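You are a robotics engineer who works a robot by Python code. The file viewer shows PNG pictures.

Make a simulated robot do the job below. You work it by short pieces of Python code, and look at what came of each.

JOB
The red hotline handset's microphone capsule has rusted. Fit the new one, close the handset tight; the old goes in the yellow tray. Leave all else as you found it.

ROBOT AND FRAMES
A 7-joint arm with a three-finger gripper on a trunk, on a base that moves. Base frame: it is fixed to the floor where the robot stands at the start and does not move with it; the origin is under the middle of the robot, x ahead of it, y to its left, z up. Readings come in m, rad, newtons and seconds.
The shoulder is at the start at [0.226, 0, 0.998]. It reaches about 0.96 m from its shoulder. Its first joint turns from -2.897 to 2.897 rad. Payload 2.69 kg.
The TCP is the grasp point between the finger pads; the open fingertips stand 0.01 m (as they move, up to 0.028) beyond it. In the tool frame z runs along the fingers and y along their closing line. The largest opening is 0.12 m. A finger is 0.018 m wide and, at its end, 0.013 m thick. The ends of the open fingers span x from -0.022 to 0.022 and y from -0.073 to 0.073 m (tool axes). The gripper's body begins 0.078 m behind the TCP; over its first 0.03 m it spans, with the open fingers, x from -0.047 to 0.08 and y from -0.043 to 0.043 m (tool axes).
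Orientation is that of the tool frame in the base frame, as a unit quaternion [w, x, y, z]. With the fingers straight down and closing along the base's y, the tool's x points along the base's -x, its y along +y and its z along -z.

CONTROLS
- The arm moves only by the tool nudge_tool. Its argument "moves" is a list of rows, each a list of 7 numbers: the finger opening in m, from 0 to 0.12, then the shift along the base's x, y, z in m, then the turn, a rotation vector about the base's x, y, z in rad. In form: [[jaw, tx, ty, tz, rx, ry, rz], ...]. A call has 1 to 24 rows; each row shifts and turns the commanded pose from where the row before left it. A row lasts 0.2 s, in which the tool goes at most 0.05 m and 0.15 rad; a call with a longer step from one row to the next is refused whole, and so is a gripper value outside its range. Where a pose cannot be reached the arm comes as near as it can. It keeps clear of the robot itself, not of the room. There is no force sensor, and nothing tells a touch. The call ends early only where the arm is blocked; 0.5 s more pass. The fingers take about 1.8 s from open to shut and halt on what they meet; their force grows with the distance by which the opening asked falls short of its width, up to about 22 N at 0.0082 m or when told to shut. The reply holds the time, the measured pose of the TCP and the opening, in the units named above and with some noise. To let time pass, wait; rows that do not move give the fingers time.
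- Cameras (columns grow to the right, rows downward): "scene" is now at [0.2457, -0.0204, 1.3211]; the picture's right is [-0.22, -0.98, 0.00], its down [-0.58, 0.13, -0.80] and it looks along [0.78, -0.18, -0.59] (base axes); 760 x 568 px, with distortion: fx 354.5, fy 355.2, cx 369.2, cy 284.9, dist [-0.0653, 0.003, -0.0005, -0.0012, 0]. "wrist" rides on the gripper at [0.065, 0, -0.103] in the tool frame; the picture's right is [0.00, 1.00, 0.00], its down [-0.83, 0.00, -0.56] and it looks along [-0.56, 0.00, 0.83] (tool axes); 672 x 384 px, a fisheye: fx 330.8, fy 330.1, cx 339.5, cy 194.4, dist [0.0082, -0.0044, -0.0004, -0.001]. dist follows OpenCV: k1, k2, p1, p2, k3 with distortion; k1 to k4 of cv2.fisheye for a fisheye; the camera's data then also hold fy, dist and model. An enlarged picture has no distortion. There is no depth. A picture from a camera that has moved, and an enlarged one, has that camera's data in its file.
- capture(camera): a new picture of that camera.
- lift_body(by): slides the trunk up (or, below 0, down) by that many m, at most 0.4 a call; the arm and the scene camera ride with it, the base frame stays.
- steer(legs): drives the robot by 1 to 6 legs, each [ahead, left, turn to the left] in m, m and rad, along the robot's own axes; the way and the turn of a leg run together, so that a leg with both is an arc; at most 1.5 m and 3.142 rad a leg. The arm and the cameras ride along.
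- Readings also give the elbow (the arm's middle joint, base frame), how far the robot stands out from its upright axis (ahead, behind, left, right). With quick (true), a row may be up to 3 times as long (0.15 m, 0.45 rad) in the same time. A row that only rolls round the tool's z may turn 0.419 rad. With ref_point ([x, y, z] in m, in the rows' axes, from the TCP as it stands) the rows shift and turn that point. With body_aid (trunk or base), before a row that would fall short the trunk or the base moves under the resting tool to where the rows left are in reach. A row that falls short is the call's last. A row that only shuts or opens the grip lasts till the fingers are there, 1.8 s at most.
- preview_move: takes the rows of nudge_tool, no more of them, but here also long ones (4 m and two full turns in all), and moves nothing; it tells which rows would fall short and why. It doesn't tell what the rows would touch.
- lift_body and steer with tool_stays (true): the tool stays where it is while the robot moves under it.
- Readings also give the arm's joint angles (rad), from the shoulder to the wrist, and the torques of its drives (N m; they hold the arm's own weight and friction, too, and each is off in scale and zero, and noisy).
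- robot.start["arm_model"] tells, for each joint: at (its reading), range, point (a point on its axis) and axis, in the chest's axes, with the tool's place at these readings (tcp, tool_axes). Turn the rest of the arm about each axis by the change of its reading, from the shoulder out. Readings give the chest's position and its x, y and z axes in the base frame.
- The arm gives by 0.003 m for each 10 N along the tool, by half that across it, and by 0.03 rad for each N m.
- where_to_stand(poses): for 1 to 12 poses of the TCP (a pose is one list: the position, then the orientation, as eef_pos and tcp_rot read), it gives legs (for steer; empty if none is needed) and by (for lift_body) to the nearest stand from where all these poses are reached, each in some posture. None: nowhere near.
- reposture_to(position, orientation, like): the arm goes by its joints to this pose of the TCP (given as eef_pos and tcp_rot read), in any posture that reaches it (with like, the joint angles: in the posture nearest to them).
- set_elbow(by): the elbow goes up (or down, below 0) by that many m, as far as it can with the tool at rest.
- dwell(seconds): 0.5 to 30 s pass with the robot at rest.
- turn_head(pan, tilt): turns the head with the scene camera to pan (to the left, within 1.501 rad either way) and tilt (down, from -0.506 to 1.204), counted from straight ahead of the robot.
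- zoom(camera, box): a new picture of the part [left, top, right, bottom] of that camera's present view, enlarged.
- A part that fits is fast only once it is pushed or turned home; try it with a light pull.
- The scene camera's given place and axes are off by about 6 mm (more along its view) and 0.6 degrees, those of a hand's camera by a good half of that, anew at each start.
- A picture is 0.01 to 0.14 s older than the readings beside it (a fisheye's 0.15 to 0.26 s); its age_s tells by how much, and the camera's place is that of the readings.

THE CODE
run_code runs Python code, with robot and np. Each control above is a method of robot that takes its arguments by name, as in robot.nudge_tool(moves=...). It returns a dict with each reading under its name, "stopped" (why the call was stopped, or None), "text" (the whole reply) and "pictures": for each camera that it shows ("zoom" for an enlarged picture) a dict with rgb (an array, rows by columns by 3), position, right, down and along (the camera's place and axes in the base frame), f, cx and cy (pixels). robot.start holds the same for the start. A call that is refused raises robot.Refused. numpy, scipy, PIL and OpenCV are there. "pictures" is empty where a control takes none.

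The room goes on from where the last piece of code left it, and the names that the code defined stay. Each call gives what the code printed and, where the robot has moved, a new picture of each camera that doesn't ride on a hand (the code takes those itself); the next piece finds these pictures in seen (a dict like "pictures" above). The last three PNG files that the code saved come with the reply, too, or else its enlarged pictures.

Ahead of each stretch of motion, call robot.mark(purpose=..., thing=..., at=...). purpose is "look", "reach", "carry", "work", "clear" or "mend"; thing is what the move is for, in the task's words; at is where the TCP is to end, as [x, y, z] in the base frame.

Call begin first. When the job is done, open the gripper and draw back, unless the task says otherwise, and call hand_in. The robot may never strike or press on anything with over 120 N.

Request:
begin()

```text
The code runs in /workdir/runs/start0.
time_s: 0.0
eef_pos: [0.4607, -0.2555, 1.0214]
tcp_rot: [0.0, 0.001, 1.0, 0.0]
grip_width: 0.12
joint angles: [-0.314, 1.922, 1.019, 2.051, 0.984, 1.852, 1.22]
joint torques: [0.03, 11.93, -7.65, -4.08, 0.09, 0.02, 0.0]
elbow: [0.5512, 0.0734, 1.1393]
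trunk travel left (down, up): [-0.575, 0.038]
robot x, y, heading: [-0.0006, -0.0006, 0.0]
stands out: [0.625, 0.306, 0.306, 0.338]
chest position: [0.1261, -0.0003, 0.9974]
chest axes: [[1.0, 0.0, 0.0], [0.0, 1.0, 0.0], [0.0, 0.0, 1.0]]
head pan, tilt: [-0.223, 0.637]
at 0 s; pictures: scene
```

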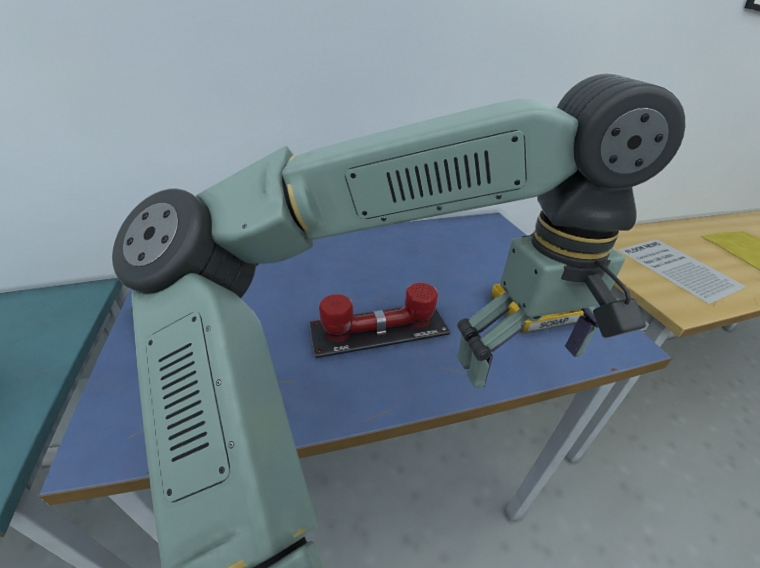

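```python
from PIL import Image
import json
print(robot.start.keys())
print(robot.start['text'])
print(robot.start['arm_model'])
def save(p,name):
    Image.fromarray(p['rgb']).save(name)
z=robot.zoom(camera='scene',box=[295,255,465,380]); save(z['pictures']['zoom'],'z1.png')
print({k:v for k,v in z['pictures']['zoom'].items() if k!='rgb'})
z2=robot.zoom(camera='scene',box=[450,230,670,390]); save(z2['pictures']['zoom'],'z2.png')
w=robot.capture(camera='wrist'); save(w['pictures']['wrist'],'w.png')
print({k:v for k,v in w['pictures']['wrist'].items() if k!='rgb'})
```

```text
dict_keys(['stopped', 'text', 'time_s', 'eef_pos', 'tcp_rot', 'grip_width', 'joint angles', 'joint torques', 'elbow', 'trunk travel left (down, up)', 'robot x, y, heading', 'stands out', 'chest position', 'chest axes', 'head pan, tilt', 'pictures', 'arm_model'])
time_s: 0.0
eef_pos: [0.4607, -0.2555, 1.0214]
tcp_rot: [0.0, 0.001, 1.0, 0.0]
grip_width: 0.12
joint angles: [-0.314, 1.922, 1.019, 2.051, 0.984, 1.852, 1.22]
joint torques: [0.03, 11.93, -7.65, -4.08, 0.09, 0.02, 0.0]
elbow: [0.5512, 0.0734, 1.1393]
trunk travel left (down, up): [-0.575, 0.038]
robot x, y, heading: [-0.0006, -0.0006, 0.0]
stands out: [0.625, 0.306, 0.306, 0.338]
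chest position: [0.1261, -0.0003, 0.9974]
chest axes: [[1.0, 0.0, 0.0], [0.0, 1.0, 0.0], [0.0, 0.0, 1.0]]
head pan, tilt: [-0.223, 0.637]
{'at': [-0.31416, 1.92091, 1.0198, 2.05146, 0.98454, 1.85127, 1.21964], 'range': [[-2.86234, 2.86234], [-1.15192, 2.16421], [-2.56563, 2.56563], [0.03491, 2.56563], [-2.86234, 2.86234], [-2.00713, 2.00713], [-3.00197, 3.00197]], 'point': [[0.1, 0.0, 0.1], [0.1, 0.0, 0.0], [0.1965, 0.0313, 0.037], [0.4249, 0.074, 0.1408], [0.4162, -0.035, 0.1915], [0.3352, -0.2558, 0.2595], [0.3351, -0.2558, 0.1895]], 'axis': [[0.0, 0.0, -1.0], [0.309, -0.9511, 0.0], [0.8934, 0.2903, 0.343], [0.4397, -0.4076, -0.8003], [-0.331, -0.9019, 0.2775], [0.9388, -0.3446, 0.0], [-0.0002, -0.0006, -1.0]], 'slides': [False, False, False, False, False, False, False], 'tcp': [0.3351, -0.2559, 0.0241], 'tool_axes': [[-1.0, 0.0007, 0.0002], [0.0007, 1.0, -0.0006], [-0.0002, -0.0006, -1.0]]}
{'position': array([ 0.2457, -0.0204,  1.3211]), 'right': array([-0.2215, -0.9752,  0.    ]), 'down': array([-0.5797,  0.1316, -0.8041]), 'along': array([ 0.7842, -0.1781, -0.5944]), 'f': 1570.7, 'cx': 330.8, 'cy': 138.1, 'age_s': 0.089}
{'position': array([ 0.3965, -0.2549,  1.1239]), 'right': array([-3.3e-03,  1.0e+00, -1.0e-04]), 'down': array([0.8318, 0.0029, 0.555 ]), 'along': array([ 0.555 ,  0.0018, -0.8318]), 'f': 330.8, 'cx': 339.5, 'cy': 194.4, 'fy': 330.1, 'dist': array([ 0.0082, -0.0044, -0.0004, -0.001 ]), 'model': 'fisheye', 'age_s': 0.202}
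at 0 s; pictures: z1.png, z2.png, w.png
```

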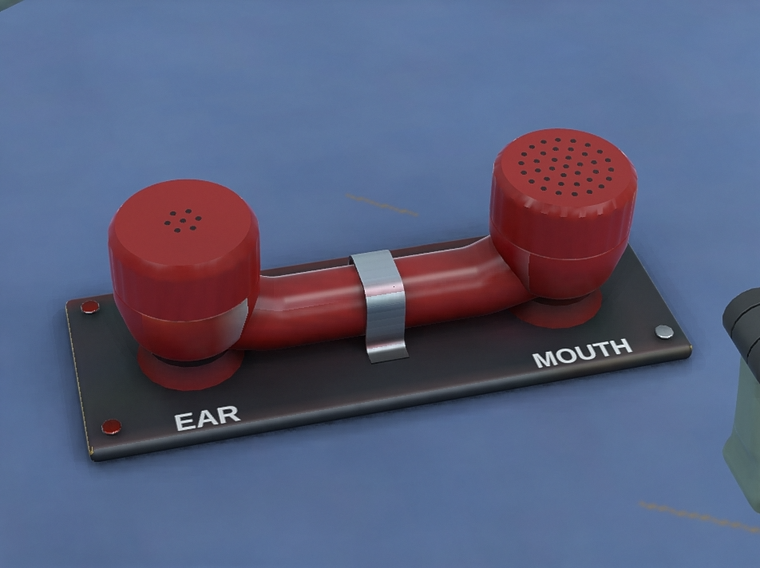

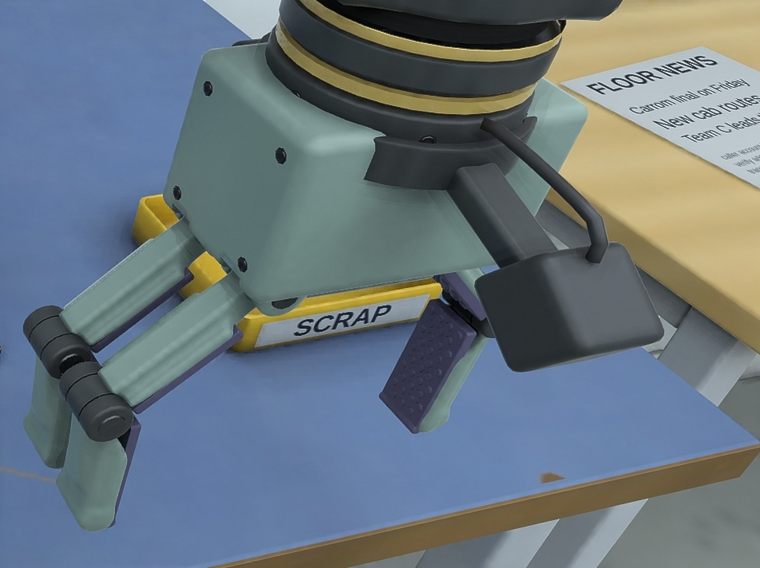

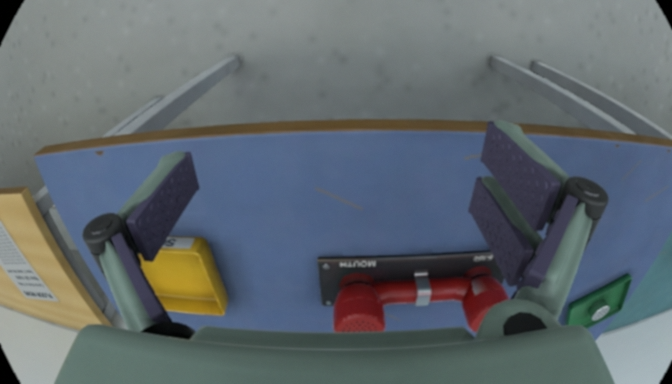

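```python
zs={}
for n,b in dict(a=[550,255,650,345],b=[300,235,520,345],c=[120,220,250,330]).items():
    z=robot.zoom(camera='wrist',box=b); zs[n]=z['pictures']['zoom']; save(zs[n],f'w{n}.png')
    print({k:v for k,v in zs[n].items() if k!='rgb'}, zs[n]['rgb'].shape)
```

```text
{'position': array([ 0.3965, -0.2549,  1.1239]), 'right': array([-3.3e-03,  1.0e+00, -1.0e-04]), 'down': array([0.8318, 0.0029, 0.555 ]), 'along': array([ 0.555 ,  0.0018, -0.8318]), 'f': 848.8, 'cx': -633.9, 'cy': -72.7, 'age_s': 0.202} (672, 672, 3)
{'position': array([ 0.3965, -0.2549,  1.1239]), 'right': array([-3.3e-03,  1.0e+00, -1.0e-04]), 'down': array([0.8318, 0.0029, 0.555 ]), 'along': array([ 0.555 ,  0.0018, -0.8318]), 'f': 854.1, 'cx': 109.8, 'cy': 47.7, 'age_s': 0.202} (672, 672, 3)
{'position': array([ 0.3965, -0.2549,  1.1239]), 'right': array([-3.3e-03,  1.0e+00, -1.0e-04]), 'down': array([0.8318, 0.0029, 0.555 ]), 'along': array([ 0.555 ,  0.0018, -0.8318]), 'f': 1200.4, 'cx': 1005.5, 'cy': -23.2, 'age_s': 0.202} (672, 672, 3)
at 0 s; pictures: wa.png, wb.png, wc.png
```

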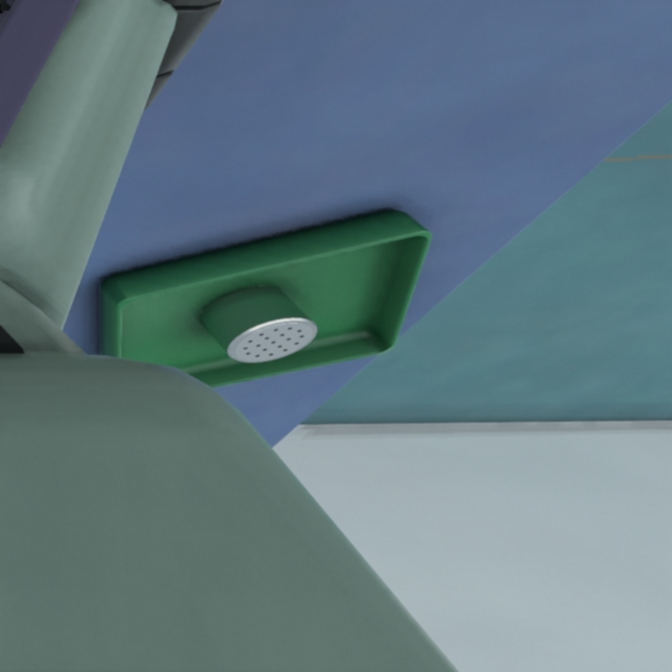

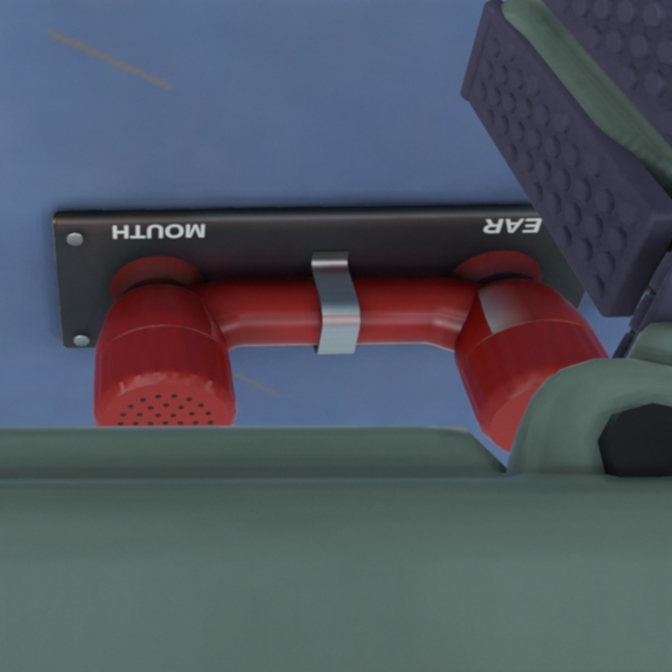

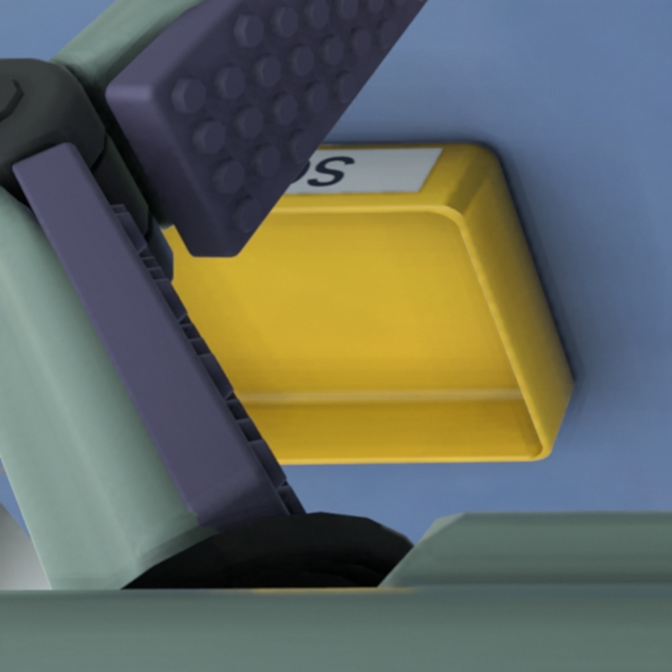

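```python
import cv2
from scipy.spatial.transform import Rotation as R
def ray(p,u,v):
    if p.get('model')=='fisheye':
        K=np.array([[p['f'],0,p['cx']],[0,p['fy'],p['cy']],[0,0,1]])
        x,y=cv2.fisheye.undistortPoints(np.array([[[u,v]]],float),K,np.array(p['dist'],float))[0,0]
    elif 'dist' in p:
        K=np.array([[p['f'],0,p['cx']],[0,p['fy'],p['cy']],[0,0,1]])
        x,y=cv2.undistortPoints(np.array([[[u,v]]],float),K,np.array(p['dist'],float))[0,0]
    else:
        x=(u-p['cx'])/p['f']; y=(v-p['cy'])/p['f']
    d=p['along']+x*p['right']+y*p['down']
    return np.array(p['position']),d/np.linalg.norm(d)
def tri(*obs):
    A=np.zeros((3,3));b=np.zeros(3);rs=[]
    for p,u,v in obs:
        o,d=ray(p,u,v);M=np.eye(3)-np.outer(d,d);A+=M;b+=M@o;rs.append((o,M))
    X=np.linalg.solve(A,b)
    return X,[float(np.linalg.norm(M@(X-o))) for o,M in rs]
def onz(p,u,v,z):
    o,d=ray(p,u,v);return o+d*(z-o[2])/d[2]
def proj(p,X):
    d=np.array(X)-p['position']; c=np.array([d@p['right'],d@p['down'],d@p['along']])
    if p.get('model')=='fisheye':
        K=np.array([[p['f'],0,p['cx']],[0,p['fy'],p['cy']],[0,0,1]])
        return cv2.fisheye.projectPoints(c.reshape(1,1,3),np.zeros(3),np.zeros(3),K,np.array(p['dist'],float))[0][0,0]
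    if 'dist' in p:
        K=np.array([[p['f'],0,p['cx']],[0,p['fy'],p['cy']],[0,0,1]])
        return cv2.projectPoints(c.reshape(1,1,3),np.zeros(3),np.zeros(3),K,np.array(p['dist'],float))[0][0,0]
    return np.array([p['cx']+p['f']*c[0]/c[2],p['cy']+p['f']*c[1]/c[2]])
np.set_printoptions(precision=4,suppress=True)
Z1=robot.zoom(camera='scene',box=[295,255,465,380])['pictures']['zoom']
S0=robot.start['pictures']['scene']; W0=w['pictures']['wrist']
print('screw',tri((Z1,664,331),(zs['b'],75,239)))
print('strapL',tri((Z1,371,362),(zs['b'],348,253)))
print('strapR',tri((Z1,408,357),(zs['b'],312,254)))
print('H top right',tri((Z1,629,339),(zs['b'],113,238)))
print('E',tri((Z1,175,417),(zs['b'],540,233)))
print('plate corner',tri((Z1,692,347),(zs['b'],54,214)))
print('scratch',tri((Z1,640,503),(zs['b'],170,87)))
print('table corner',tri((S0,670,359),(W0,38,152)))
print('cap center',tri((Z1,566,167),(zs['b'],163,421)))
Zm=robot.zoom(camera='scene',box=[395,272,455,332])['pictures']['zoom']; save(Zm,'zm.png')
Wm=robot.zoom(camera='wrist',box=[320,265,400,345])['pictures']['zoom']; save(Wm,'wm.png')
```

```text
screw (array([ 0.6955, -0.2708,  0.8456]), [0.005131842752960361, 0.005131842752960212])
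strapL (array([ 0.7038, -0.1422,  0.8466]), [0.005439935905568213, 0.005439935905568143])
strapR (array([ 0.7053, -0.1587,  0.8453]), [0.0049398594510595565, 0.004939859451059394])
H top right (array([ 0.692 , -0.253 ,  0.8481]), [0.004990270433981069, 0.004990270433981081])
E (array([ 0.6883, -0.0568,  0.8489]), [0.005697206582073916, 0.005697206582073804])
plate corner (array([ 0.6853, -0.2804,  0.8417]), [0.006532640726240261, 0.006532640726240182])
scratch (array([ 0.6126, -0.2287,  0.8393]), [0.00542076596657966, 0.005420765966579695])
table corner (array([ 0.5101, -0.615 ,  0.8689]), [0.0039964270519765675, 0.003996427051976688])
cap center (array([ 0.7344, -0.2325,  0.9128]), [0.005009762266816276, 0.005009762266815971])
at 0 s; pictures: zm.png, wm.png
```

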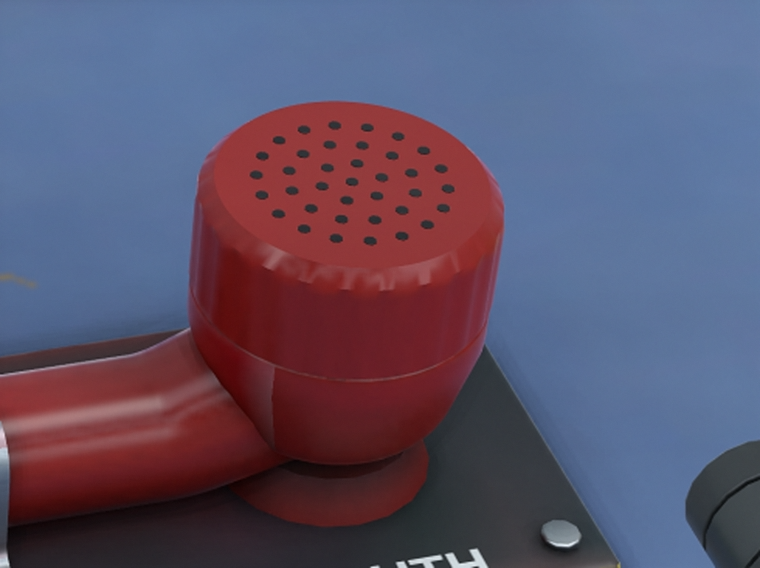

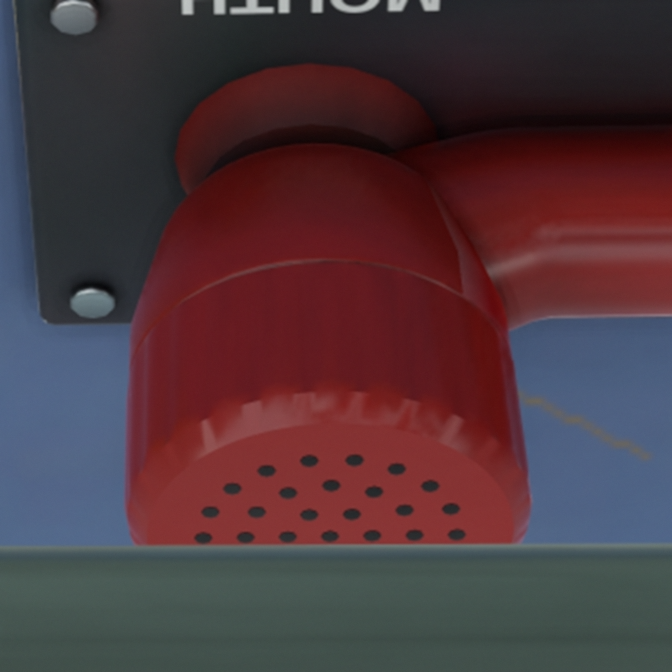

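```python
print('green capsule top',onz(zs['a'],272,340,0.86), 'tray corners',[onz(zs['a'],*c,0.853) for c in [(430,233),(390,348),(120,298)]])
print('yellow',[onz(zs['c'],*c,0.865) for c in [(462,208),(546,458)]])
for p,a,b in [(Zm,(192,230),(503,230)),(Wm,(127,500),(530,500))]:
    A=onz(p,*a,0.905);B=onz(p,*b,0.905);print(np.linalg.norm(A-B),(A+B)/2)
r=robot.preview_move(moves=[[0.09,0.27,0.023,-0.03,0,0,-1.3],[0.09,0,0,-0.09,0,0,0],[0.05,0,0,0,0,0,2.7],[0.05,0,0,0,0,0,2.7]])
print(r)
```

```text
green capsule top [0.8453 0.2477 0.86  ] tray corners [array([0.761 , 0.2835, 0.853 ]), array([0.8651, 0.3335, 0.853 ]), array([0.8171, 0.1547, 0.853 ])]
yellow [array([ 0.6525, -0.4158,  0.865 ]), array([ 0.7746, -0.4163,  0.865 ])]
0.06231627787180538 [ 0.737  -0.2341  0.905 ]
0.06139156199471925 [ 0.7299 -0.2301  0.905 ]
{'stopped': None, 'text': 'would fall short: row 1, 2, 3 (row 1: joint 6, 7 at its end (1 is at the shoulder); short by 0.032 m and 0.157 rad; another posture of the arm reaches the last pose; with body_aid the robot looks for a place from which the rows are in reach)', 'would fall short': 'row 1, 2, 3 (row 1: joint 6, 7 at its end (1 is at the shoulder); short by 0.032 m and 0.157 rad; another posture of the arm reaches the last pose; with body_aid the robot looks for a place from which the rows are in reach)', 'pictures': {}}
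at 0 s; pictures: scene
```

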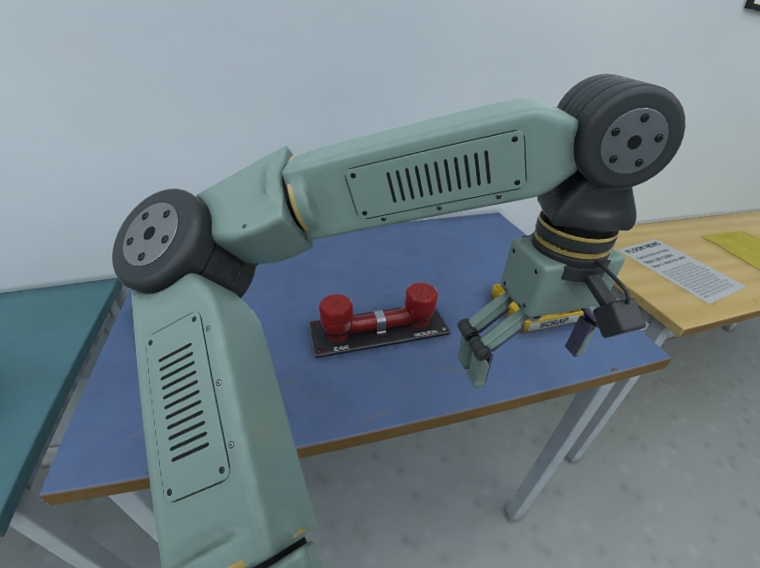

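```python
am=robot.start['arm_model']
q0=np.array(am['at']); PT=np.array(am['point']); AX=np.array(am['axis']); AX/=np.linalg.norm(AX,axis=1)[:,None]; RG=np.array(am['range'])
T0=np.eye(4); T0[:3,:3]=np.array(am['tool_axes']).T; T0[:3,3]=am['tcp']
def fk(q,chest=np.array([0.1261,-0.0003,0.9974]),full=False):
    T=np.eye(4); pts=[];axs=[]
    for i in range(7):
        pts.append(T[:3,:3]@PT[i]+T[:3,3]+chest); axs.append(T[:3,:3]@AX[i])
        Ri=R.from_rotvec(AX[i]*(q[i]-q0[i])).as_matrix(); Ti=np.eye(4);Ti[:3,:3]=Ri;Ti[:3,3]=PT[i]-Ri@PT[i];T=T@Ti
    T=T@T0; T[:3,3]+=chest
    return (T,np.array(pts),np.array(axs)) if full else T
Rdown=np.diag([-1.,1,-1])
def Ryaw(a): return R.from_rotvec([0,0,a]).as_matrix()@Rdown
from scipy.optimize import least_squares
def ik(p,yaw,qi,chest=np.array([0.1261,-0.0003,0.9974])):
    def f(q):
        T=fk(q,chest); return np.r_[(T[:3,3]-p)*10,R.from_matrix(T[:3,:3]@Ryaw(yaw).T).as_rotvec(),0.003*(q-qi)]
    s=least_squares(f,np.clip(qi,RG[:,0]+1e-3,RG[:,1]-1e-3),bounds=(RG[:,0],RG[:,1]))
    return s.x,np.linalg.norm(s.fun[:3])/10,np.linalg.norm(s.fun[3:6])
for nm,p in dict(hov=[.734,-.232,1.0],hov2=[.734,-.232,.95],cap=[.734,-.232,.9],yel=[.715,-.48,.87],grn=[.845,.248,.85],grnh=[.845,.248,.93]).items():
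    q,e1,e2=ik(np.array(p),0,q0); print(nm,q,round(e1,4),round(e2,4),fk(q,full=True)[1][3])
for yaw in [0,-0.4,-0.8,-1.0]:
  for dz in [-0.03,-0.06]:
    r=robot.preview_move(moves=[[0.09,0.27,0.023,dz,0,0,yaw],[0.09,0,0,-0.12-dz,0,0,0],[0.05,0,0,0,0,0,2.6],[0.05,0,0,0,0,0,2.6]])
    print(yaw,dz,r['text'])
def qd(yaw):
    x,y,z,w_=R.from_matrix(Ryaw(yaw)).as_quat(); return [w_,x,y,z]
print(robot.where_to_stand(poses=[[.734,-.232,1.0]+qd(0),[.734,-.232,.9]+qd(0),[.715,-.48,.87]+qd(0),[.845,.248,.85]+qd(0),[.845,.248,.95]+qd(0)]))
```

```text
hov [-0.2819  1.8665  1.2917  1.3469  1.3302  1.8982  1.9948] 0.0 0.0 [0.5636 0.0622 1.1116]
hov2 [-0.3132  1.8023  1.3402  1.4344  1.3658  1.825   1.9672] 0.0 0.0 [0.5683 0.0745 1.0878]
cap [-0.3359  1.743   1.3994  1.4995  1.4085  1.7515  1.9483] 0.0 0.0 [0.5715 0.0835 1.065 ]
yel [0.3838 1.7241 1.5325 0.7747 1.4901 1.7067 1.9746] 0.0 0.0 [ 0.5426 -0.1661  1.0537]
grn [-0.8739  1.6606  1.459   0.9866  1.5704  1.7001  3.002 ] 0.0009 0.0293 [0.4829 0.2519 1.0336]
grnh [-0.8439  1.7509  1.3705  0.9197  1.5704  1.8053  3.002 ] 0.0021 0.063 [0.4865 0.2405 1.0688]
0 -0.03 would fall short: row 4 (row 4: joint 2, 7 at its end (1 is at the shoulder); short by 0.001 m and 0.087 rad; another posture of the arm reaches the last pose; with body_aid the robot looks for a place from which the rows are in reach)
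0 -0.06 would fall short: row 4 (row 4: joint 2, 7 at its end (1 is at the shoulder); short by 0.001 m and 0.087 rad; another posture of the arm reaches the last pose; with body_aid the robot looks for a place from which the rows are in reach)
-0.4 -0.03 every row is in reach
-0.4 -0.06 every row is in reach
-0.8 -0.03 every row is in reach
-0.8 -0.06 every row is in reach
-1.0 -0.03 every row is in reach
-1.0 -0.06 every row is in reach
{'stopped': None, 'text': 'legs: [[0.15, 0.0, 0.0]]\nby: 0.0', 'legs': [[0.15, 0.0, 0.0]], 'by': 0.0, 'pictures': {}}
at 0 s; pictures: scene
```

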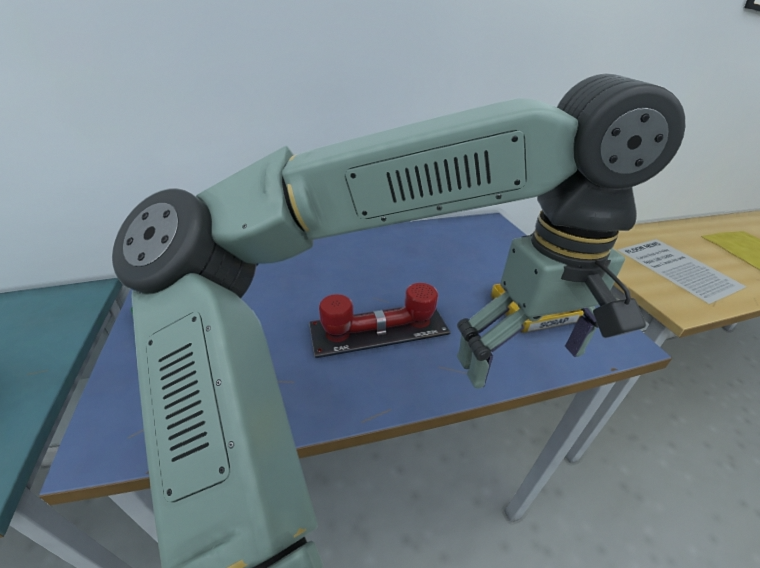

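```python
from scipy.interpolate import PchipInterpolator
ST=dict(p=np.array(robot.start['eef_pos'],float),yaw=0.0,jaw=0.12)
LOG=[]
def rot_of(r):
    w_,x,y,z=r['tcp_rot']; return R.from_quat([x,y,z,w_]).as_matrix()
def rep(r):
    Rm=rot_of(r); e=R.from_matrix(Rm@Ryaw(ST['yaw']).T).as_rotvec()
    print('t',r['time_s'],'pos',r['eef_pos'],'err mm',np.round((np.array(r['eef_pos'])-ST['p'])*1000,1),'yaw',round(ST['yaw'],3),'roterr',np.round(e,3),'grip',r['grip_width'],'stop',r['stopped'])
    print('   q',r['joint angles'],'tau',r['joint torques'],'chest z',r['chest position'][2])
    LOG.append((dict(ST),r)); return e
def send(rows,show=True,**k):
    rows=np.array(rows,float)
    r=robot.nudge_tool(moves=rows.tolist(),**k)
    ST['p']=ST['p']+rows[:,1:4].sum(0); ST['yaw']+=rows[:,6].sum(); ST['jaw']=rows[-1,0]
    if show: rep(r)
    if r['stopped']: print('STOPPED',r['text'])
    return r
def plan(wps,yaw=None,jaw=None,step=0.04,rstep=0.13,yfrac=(0,1),jfrac=(0,1),nmin=2):
    P=np.vstack([ST['p']]+[np.array(w_,float) for w_ in wps])
    d=np.r_[0,np.cumsum(np.maximum(np.linalg.norm(np.diff(P,axis=0),axis=1),1e-6))]
    f=PchipInterpolator(d/d[-1],P) if len(P)>2 else (lambda s:P[0]+np.outer(s,P[1]-P[0]))
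    yaw=ST['yaw'] if yaw is None else yaw; jaw=ST['jaw'] if jaw is None else jaw
    for n in range(nmin,60):
        t=np.linspace(0,1,n+1); a=min(0.3,2.0/n)
        tt=np.linspace(0,1,1001); v=np.minimum(1,np.minimum(tt,1-tt)/a+0.15); S=np.r_[0,np.cumsum(v[1:])]; s=np.interp(t,tt,S/S[-1])
        X=f(s); Y=ST['yaw']+(yaw-ST['yaw'])*np.clip((s-yfrac[0])/(yfrac[1]-yfrac[0]),0,1)
        J=ST['jaw']+(jaw-ST['jaw'])*np.clip((s-jfrac[0])/(jfrac[1]-jfrac[0]),0,1)
        dX=np.diff(X,axis=0);dY=np.diff(Y)
        if np.linalg.norm(dX,axis=1).max()<=step and np.abs(dY).max()<=rstep: break
    Jr=np.where(np.abs(J[1:]-ST['jaw'])>1e-9,jaw,ST['jaw'])
    return np.c_[Jr,dX,np.zeros((n,2)),dY]
def go(wps,**k):
    rows=plan(wps,**k)
    for i in range(0,len(rows),24):
        r=send(rows[i:i+24])
        if r['stopped']: break
    return r
def wcap(name=None):
    p=robot.capture(camera='wrist')['pictures']['wrist']
    if name: save(p,name)
    return p
def zoom(cam,box,name=None):
    p=robot.zoom(camera=cam,box=[int(round(b)) for b in box])['pictures']['zoom']
    if name: save(p,name)
    return p
def zat(cam,full,X,half,name=None):
    u,v=proj(full,X); H,W=full['rgb'].shape[:2]; hv=half if cam=='wrist' else half*568/760
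    return zoom(cam,[max(0,u-half),max(0,v-hv),min(W,u+half),min(H,v+hv)],name)
robot.mark(purpose='reach',thing='mouthpiece cap of the handset',at=[0.733,-0.232,0.90])
r=go([[0.733,-0.232,0.985]],yaw=-0.8,jaw=0.095)
W1=wcap('w1.png'); W1z=zat('wrist',W1,[0.733,-0.232,0.90],90,'w1z.png')
```

```text
t 2.3 pos [0.7324, -0.2311, 0.9861] err mm [-0.6  0.9  1.1] yaw -0.8 roterr [ 0.002  0.004 -0.004] grip 0.0947 stop None
   q [-0.286, 1.831, 1.292, 1.375, 1.353, 1.892, 2.784] tau [-0.68, 18.03, -8.71, -1.38, 0.22, 0.01, -0.05] chest z 1.0003
at 2 s; pictures: scene, w1.png, w1z.png
```

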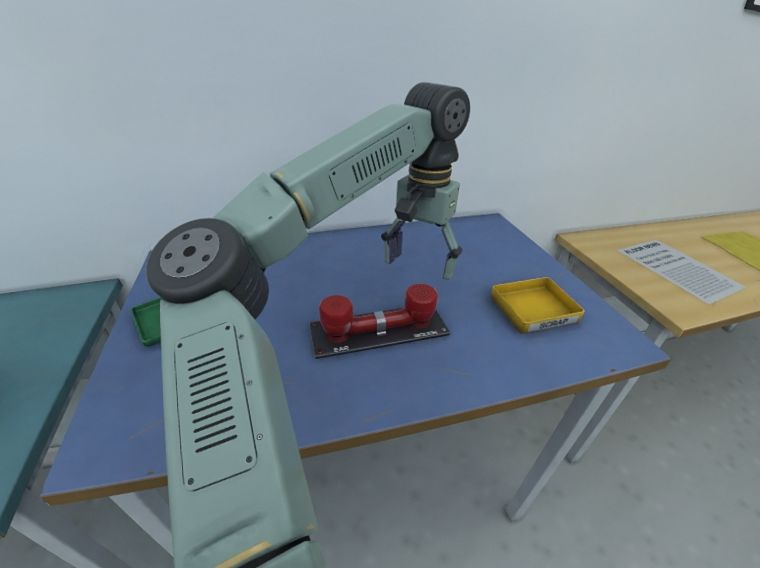

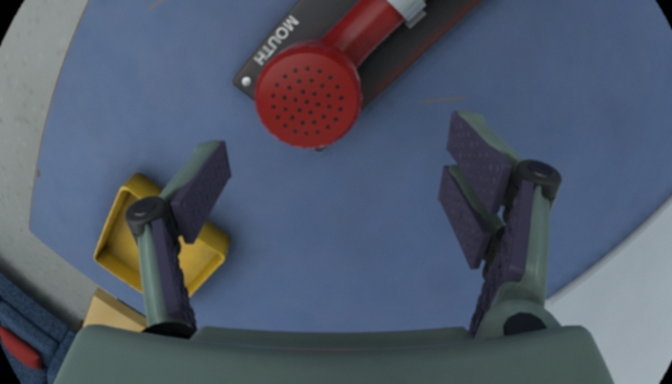

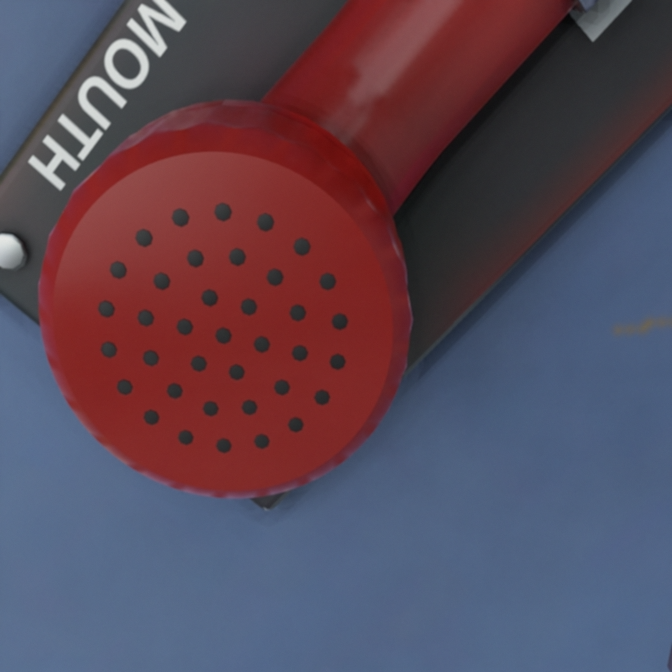

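```python
print('center',tri((Wm,330,536),(W1z,223,335)))
print('center w scene',tri((Zm,352,182),(W1z,223,335)), tri((Zm,352,182),(W1z,223,335),(Wm,330,536)))
print('screw',tri((Wm,73,16),(W1z,7,250)))
print('plate back corner',tri((Wm,44,322),(W1z,268,507)))
for z_ in [0.89,0.90,0.91,0.92]:
    print(z_,onz(W1z,223,335,z_),onz(Wm,330,536,z_),onz(Zm,352,182,z_), np.linalg.norm(onz(W1z,39,305,z_-0.005)-onz(W1z,412,325,z_-0.005)))
S1=seen['scene']
Zs1=zoom('scene',[370,215,490,335],'zs1.png')
Zg=zoom('scene',[120,285,190,355],'zg.png')
Zy=zoom('scene',[480,265,600,345],'zy.png')
```

```text
center (array([ 0.7113, -0.233 ,  0.9236]), [0.0015912465848343328, 0.001591246584834362])
center w scene (array([ 0.7101, -0.2261,  0.9396]), [0.0037050828581403957, 0.003705082858140359]) (array([ 0.7135, -0.2302,  0.928 ]), [0.007963285925290761, 0.0037923802048782087, 0.005684295768838497])
screw (array([ 0.6778, -0.2709,  0.8562]), [0.001419355926566286, 0.0014193559265663772])
plate back corner (array([ 0.7559, -0.2774,  0.8543]), [0.0012656892892645563, 0.0012656892892645814])
0.89 [ 0.7167 -0.2446  0.89  ] [ 0.7627 -0.2277  0.89  ] [ 0.7701 -0.2483  0.89  ] 0.06923645125665315
0.9 [ 0.7152 -0.2416  0.9   ] [ 0.7471 -0.2289  0.9   ] [ 0.7579 -0.243   0.9   ] 0.06583082158342864
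0.91 [ 0.7138 -0.2386  0.91  ] [ 0.7314 -0.23    0.91  ] [ 0.7457 -0.2377  0.91  ] 0.062425191910204215
0.92 [ 0.7123 -0.2357  0.92  ] [ 0.7157 -0.2312  0.92  ] [ 0.7336 -0.2324  0.92  ] 0.059019562236979795
at 2 s; pictures: zs1.png, zg.png, zy.png
```

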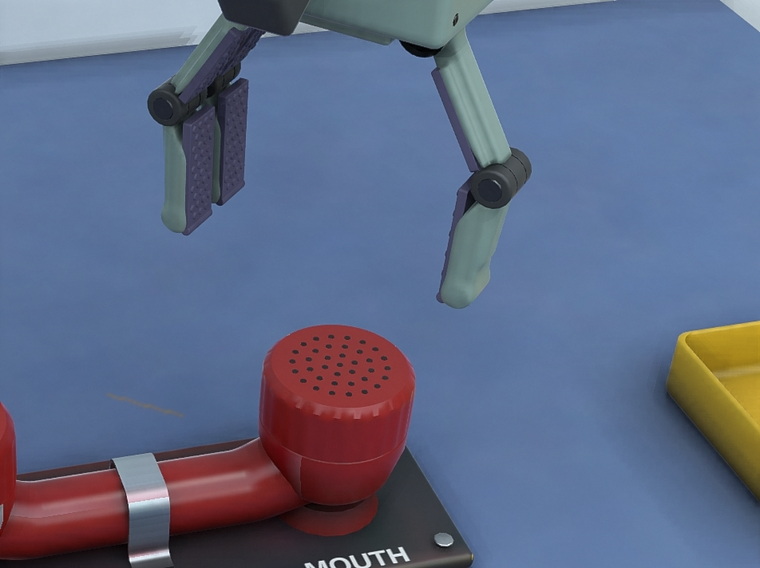

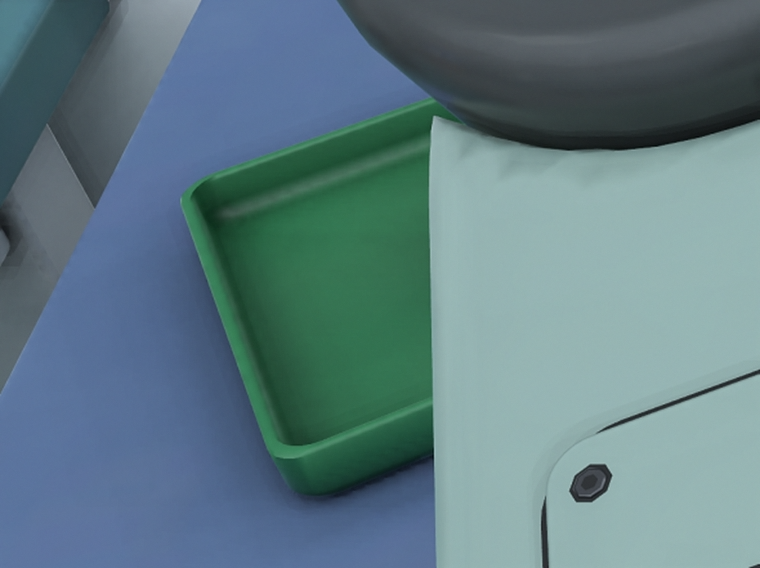

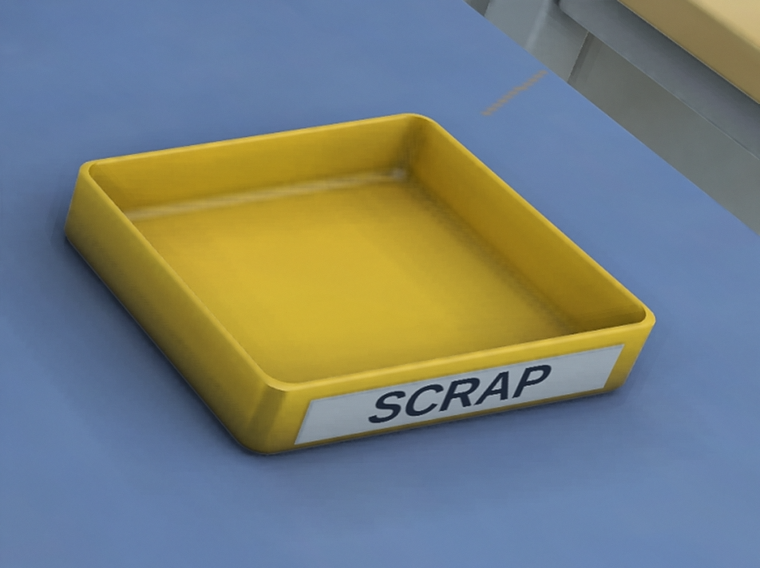

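```python
FL=zoom('wrist',[160,120,280,240],'fl.png'); FR=zoom('wrist',[415,95,575,255],'fr.png')
# cap heights from the start wrist picture (side view)
c=np.array([0.712,-0.233])
def zcyl(p,u,v,c,rad):
    o,d=ray(p,u,v); a=d[:2]@d[:2]; b=2*d[:2]@(o[:2]-c); cc=(o[:2]-c)@(o[:2]-c)-rad**2
    t=(-b-np.sqrt(b*b-4*a*cc))/(2*a); return o+t*d
print('seam',zcyl(Wm,325,260,c,0.029),'chamfer',zcyl(Wm,325,392,c,0.029),'top edge',zcyl(Wm,328,425,c,0.0255))
print(onz(W1z,55,300,0.923),onz(W1z,394,320,0.923))
```

```text
seam [ 0.683  -0.232   0.8977] chamfer [ 0.683  -0.2332  0.9196] top edge [ 0.6865 -0.2328  0.9222]
[ 0.6904 -0.2484  0.923 ] [ 0.7289 -0.215   0.923 ]
at 2 s; pictures: fl.png, fr.png
```

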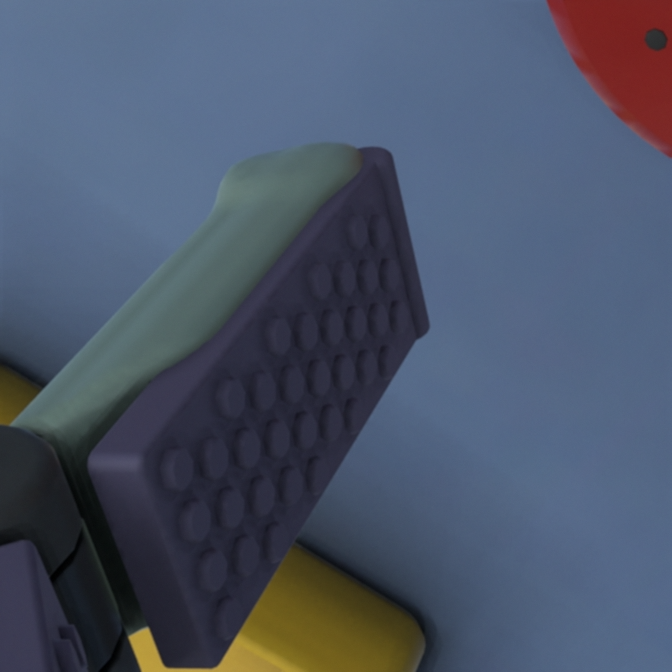

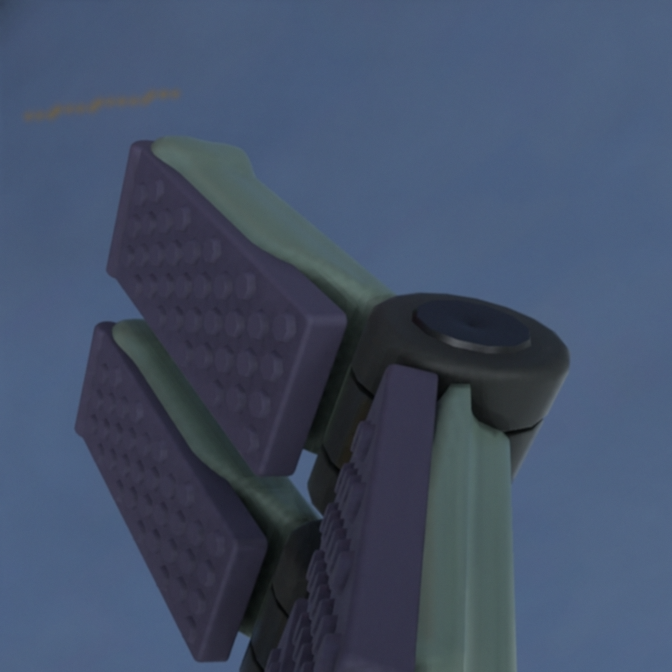

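```python
def tool_ray(p,r,u,v):
    o,d=ray(p,u,v); Rm=rot_of(r); return Rm.T@(o-np.array(r['eef_pos'])),Rm.T@d
def ony(p,r,u,v,y):
    o,d=tool_ray(p,r,u,v); return o+d*(y-o[1])/d[1]
for uv in [(390,152),(428,330),(138,465),(218,664)]: print('L',ony(FL,r,*uv,-0.0475))
for uv in [(132,145),(108,272),(96,326),(76,430),(308,320),(256,473),(236,540),(196,658)]: print('R',ony(FR,r,*uv,0.0475))
print('0.12:',[ony(W0,robot.start,*uv,-0.06) for uv in [(191,153),(199,188)]],[ony(W0,robot.start,*uv,0.06) for uv in [(488,122),(481,160),(477,178),(469,209)]])
```

```text
L [ 0.0096 -0.0475  0.0185]
L [-0.0077 -0.0475  0.0186]
L [ 0.0112 -0.0475 -0.0287]
L [-0.0053 -0.0475 -0.0277]
R [0.02   0.0475 0.0272]
R [0.0024 0.0475 0.0262]
R [-0.0062  0.0475  0.0264]
R [-0.0238  0.0475  0.0255]
R [ 0.0215  0.0475 -0.0231]
R [ 0.0048  0.0475 -0.0232]
R [-0.0033  0.0475 -0.0237]
R [-0.0202  0.0475 -0.0238]
0.12: [array([ 0.0083, -0.06  ,  0.0114]), array([-0.0086, -0.06  ,  0.0111])] [array([0.0214, 0.06  , 0.0144]), array([0.0046, 0.06  , 0.0133]), array([-0.004,  0.06 ,  0.013]), array([-0.0205,  0.06  ,  0.0129])]
at 2 s; pictures: none, as the robot has not moved
```

```python
r1=r
robot.mark(purpose='reach',thing='mouthpiece cap of the handset',at=[0.712,-0.233,0.929])
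r2=go([[0.714,-0.233,0.96],[0.712,-0.233,0.929]],jaw=0.082,step=0.025)
W2=wcap('w2.png'); W2z=zat('wrist',W2,[0.712,-0.233,0.92],135,'w2z.png')
Zs2=zoom('scene',[375,245,475,345],'zs2.png')
```

```text
t 3.4 pos [0.712, -0.2336, 0.9302] err mm [-0.  -0.6  1.2] yaw -0.8 roterr [ 0.002 -0.001 -0.001] grip 0.0822 stop None
   q [-0.356, 1.813, 1.388, 1.546, 1.328, 1.756, 2.707] tau [-0.71, 16.8, -9.41, -1.69, 0.1, -0.09, -0.04] chest z 0.9982
at 3 s; pictures: scene, w2.png, w2z.png, zs2.png
```

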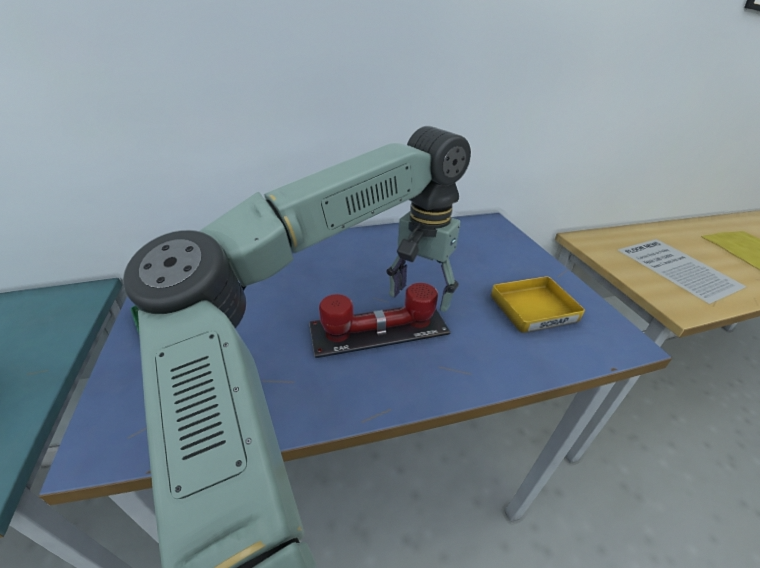

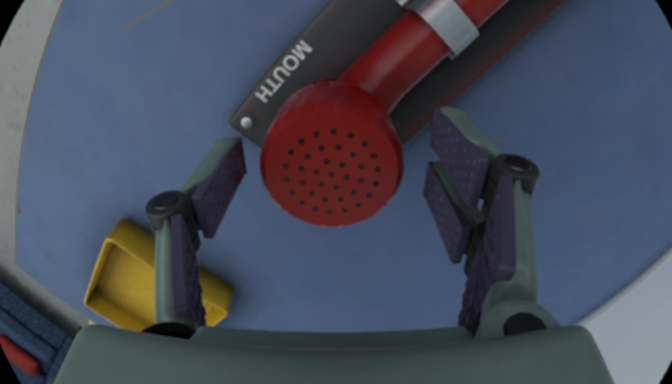

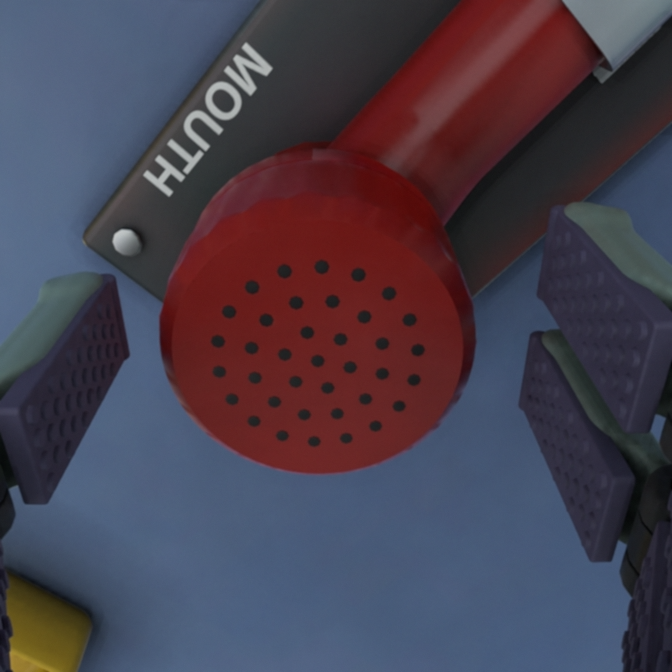

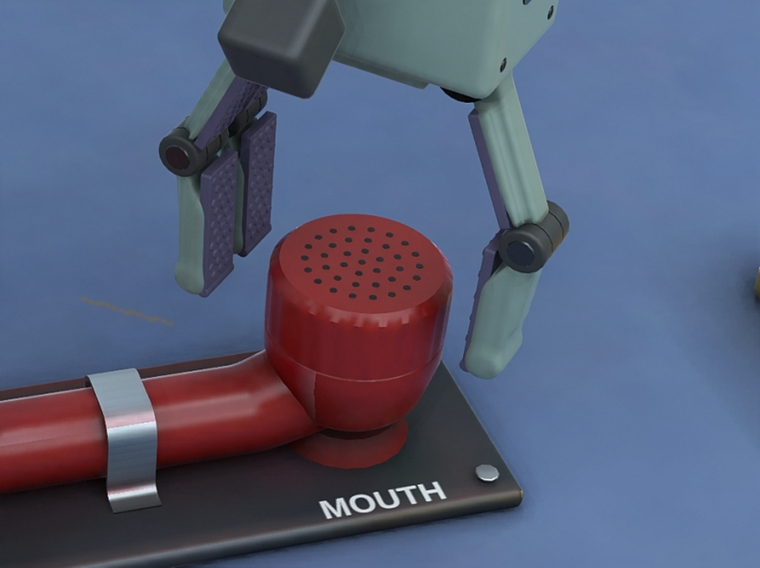

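```python
FL2=zoom('wrist',[175,125,295,245],'fl.png'); FR2=zoom('wrist',[390,95,560,265],'fr.png')
def blobs(p,uv,rad=9):
    g=p['rgb'][...,0].astype(float); u,v=int(round(uv[0])),int(round(uv[1]))
    s=g[v-rad:v+rad+1,u-rad:u+rad+1]; wgt=np.clip(np.percentile(s,80)-s-12,0,None)
    yy,xx=np.mgrid[-rad:rad+1,-rad:rad+1]; return (u+(wgt*xx).sum()/wgt.sum(),v+(wgt*yy).sum()/wgt.sum())
print(blobs(W2z,(317,360)),blobs(W1z,(223,335),11),blobs(Wm,(330,536),8),blobs(Zm,(352,182)))
print(tri((W1z,*blobs(W1z,(223,335),11)),(W2z,*blobs(W2z,(317,360)))),tri((Wm,330,536),(W2z,*blobs(W2z,(317,360)))))
```

```text
(np.float64(317.28148031989963), np.float64(360.60498667084835)) (np.float64(223.06980946123522), np.float64(335.35019710906704)) (np.float64(329.62920643767853), np.float64(535.9753361666551)) (np.float64(351.5421213443911), np.float64(181.32765895533245))
(array([ 0.7124, -0.2374,  0.917 ]), [0.0008695419744457161, 0.0008695419744456319]) (array([ 0.7078, -0.2329,  0.9261]), [0.0013353574647668256, 0.0013353574647669013])
at 3 s; pictures: fl.png, fr.png
```

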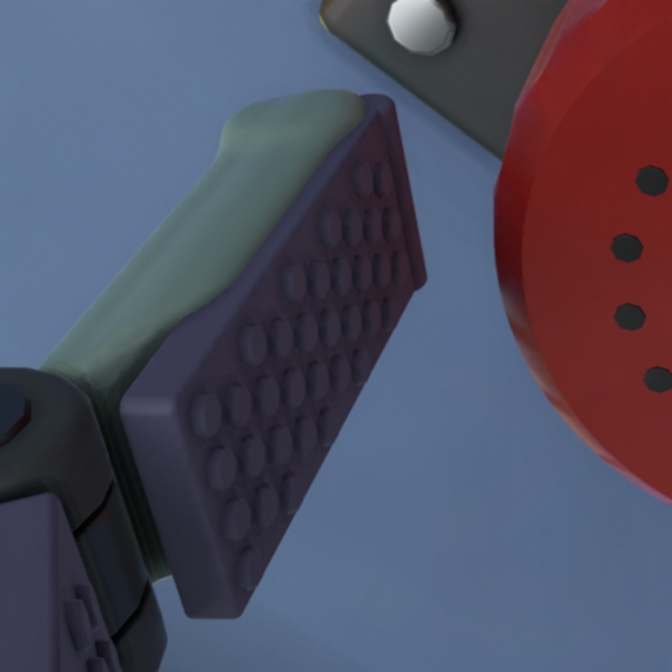

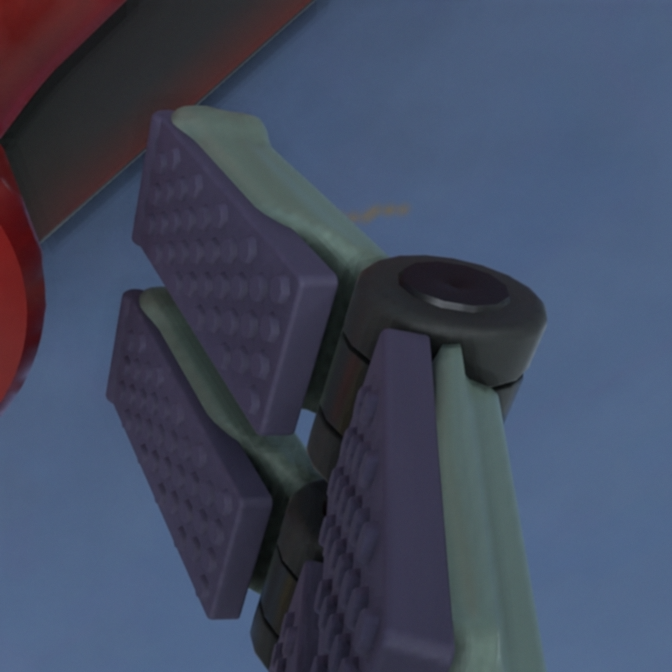

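```python
Rct=np.array([[0,1,0],[-0.8318,0,-0.555],[-0.555,0,0.8318]]).T  # cam axes in tool (cols)
tct=np.array([0.0645,0,-0.1028])
def camRT(p): return np.array([p['right'],p['down'],p['along']]).T,np.array(p['position'])
def nrm(p,u,v):
    o,d=ray(p,u,v); Rc,_=camRT(p); c=Rc.T@d; return c/np.linalg.norm(c)
# check nominal mount from the readings
for p,rr in [(W0,robot.start),(W1,r1),(W2,r2)]:
    Rc,t=camRT(p);Rm=rot_of(rr);print(Rm.T@(t-rr['eef_pos']),R.from_matrix(Rct.T@Rm.T@Rc).as_rotvec())
obs=[('c',0,Wm,329.6,536),('c',1,W1z,223.1,335.35),('c',2,W2z,317.3,360.6),('c','s',Zm,351.5,181.3),
     ('s',0,Wm,73,16),('s',1,W1z,7,250),('s',2,W2z,127,242),('s','s',Zm,561,533),
     ('b',0,Wm,44,322),('b',1,W1z,268,507),
     ('h',0,Wm,184,13),('h',1,W1z,29,160),('h',2,W2z,144,175),
     ('m',0,Wm,439,10),('m',2,W2z,271,70),('m',1,W1z,185,21),
     ('st',0,zs['b'],319,353),('st',2,W2z,608,68)]
obs=[o for o in obs if o[0]!='st']
fobs=[]
for p,zi,op,side,pts in [(FL,0,.095,-1,[(390,152,1,0,0),(428,330,-1,0,0),(138,465,1,0,1),(218,664,-1,0,1)]),
    (FR,0,.095,1,[(132,145,1,1,0),(108,272,-1,1,0),(96,326,1,-1,0),(76,430,-1,-1,0),(308,320,1,1,1),(256,473,-1,1,1),(236,540,1,-1,1),(196,658,-1,-1,1)]),
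    (FL2,1,.082,-1,[(393,100,1,0,0),(426,283,-1,0,0),(174,406,1,0,1),(238,614,-1,0,1)]),
    (FR2,1,.082,1,[(153,115,1,1,0),(133,239,-1,1,0),(123,293,1,-1,0),(107,397,-1,-1,0),(303,280,1,1,1),(258,433,-1,1,1),(240,500,1,-1,1),(207,615,-1,-1,1)])]:
    for u,v,e,k,b in pts: fobs.append((nrm(p,u,v),zi,op,side,e,k,b))
names=['c','s','b','h','m']; X0=dict(c=[.712,-.233,.923],s=[.678,-.271,.856],b=[.756,-.277,.854],h=[.675,-.253,.855],m=[.675,-.21,.855])
def BA(usef=True):
    def f(x):
        dt,dr,st,sr=x[0:3],x[3:6],x[6:9],x[9:12]; P={n:x[12+3*i:15+3*i] for i,n in enumerate(names)}
        k=12+3*len(names); V=x[k:k+18].reshape(3,6); F=x[k+18:]
        res=[dt/0.003,dr/0.005,st/0.006,sr/0.01,(V[:,:3]/0.0005).ravel(),(V[:,3:]/0.002).ravel()]
        for n,vi,p,u,v in obs:
            Rc,t=camRT(p)
            if vi=='s': t2=t+Rc@st; R2=Rc@R.from_rotvec(sr).as_matrix()
            else: t2=t+Rc@dt+V[vi,:3]; R2=R.from_rotvec(V[vi,3:]).as_matrix()@Rc@R.from_rotvec(dr).as_matrix()
            c=R2.T@(P[n]-t2); c/=np.linalg.norm(c); res.append((c-nrm(p,u,v))/0.0012)
        R2=Rct@R.from_rotvec(dr).as_matrix(); t2=tct+Rct@dt
        for d,zi,op,side,e,kk,b in fobs:
            X=np.array([e*F[2]+kk*F[3],side*(op/2+F[5]),F[zi]-b*F[4]]); c=R2.T@(X-t2); c/=np.linalg.norm(c); res.append((c-d)/(0.004 if usef else 1))
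        res.append([(F[2]-0.0087)/0.0005,(F[3]-0.013)/0.0003,F[5]/0.0007,(F[0]-.022)/.01,(F[1]-.024)/.01,(F[4]-.048)/.01])
        return np.concatenate(res)
    x0=np.r_[np.zeros(12),np.concatenate([X0[n] for n in names]),np.zeros(18),0.022,0.024,0.0087,0.013,0.048,0]
    s=least_squares(f,x0,x_scale=0.001); x=s.x; C=np.linalg.inv(s.jac.T@s.jac); sd=np.sqrt(np.diag(C))
    print('cost',2*s.cost,'dt',x[:3],sd[:3],'dr',x[3:6],sd[3:6],'\nscene',x[6:12]); 
    for i,n in enumerate(names): print(n,x[12+3*i:15+3*i],sd[12+3*i:15+3*i])
    print('F',x[-6:]); return x
xa=BA(False); xb=BA(True)
```

```text
[ 0.0642  0.0005 -0.1025] [-0.      0.0029 -0.0045]
[ 0.0639 -0.0005 -0.102 ] [ 0.0004  0.0025 -0.0052]
[ 0.0651 -0.0001 -0.1032] [-0.0021  0.001  -0.0037]
cost 30.167694968371023 dt [ 0.0006 -0.0018 -0.0026] [0.0023 0.0024 0.0027] dr [ 0.0019 -0.0039  0.0007] [0.0036 0.0042 0.0045] 
scene [ 0.0044  0.006   0.0006 -0.0094  0.0078 -0.0018]
c [ 0.7089 -0.2332  0.9232] [0.0018 0.0022 0.0032]
s [ 0.6744 -0.2712  0.856 ] [0.0017 0.002  0.0035]
b [ 0.7533 -0.278   0.8532] [0.0019 0.0021 0.0037]
h [ 0.6676 -0.2524  0.8607] [0.0017 0.0021 0.0034]
m [ 0.6743 -0.214   0.8549] [0.0018 0.0023 0.0035]
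F [0.0221 0.0241 0.0087 0.013  0.0478 0.    ]
cost 83.07194130854027 dt [ 0.0016  0.0015 -0.0005] [0.0004 0.0016 0.0023] dr [ 0.0089 -0.0028  0.0068] [0.0031 0.003  0.002 ] 
scene [ 0.0046  0.0054  0.0008 -0.0084  0.0072  0.001 ]
c [ 0.7117 -0.2342  0.9221] [0.0007 0.0007 0.0029]
s [ 0.6769 -0.2716  0.8547] [0.0007 0.0008 0.003 ]
b [ 0.756  -0.2789  0.8513] [0.001  0.0009 0.0033]
h [ 0.6702 -0.2528  0.8596] [0.0007 0.0007 0.003 ]
m [ 0.677  -0.2143  0.8538] [0.0007 0.0007 0.003 ]
F [0.0221 0.0255 0.0086 0.0129 0.0472 0.0011]
at 3 s; pictures: none, as the robot has not moved
```

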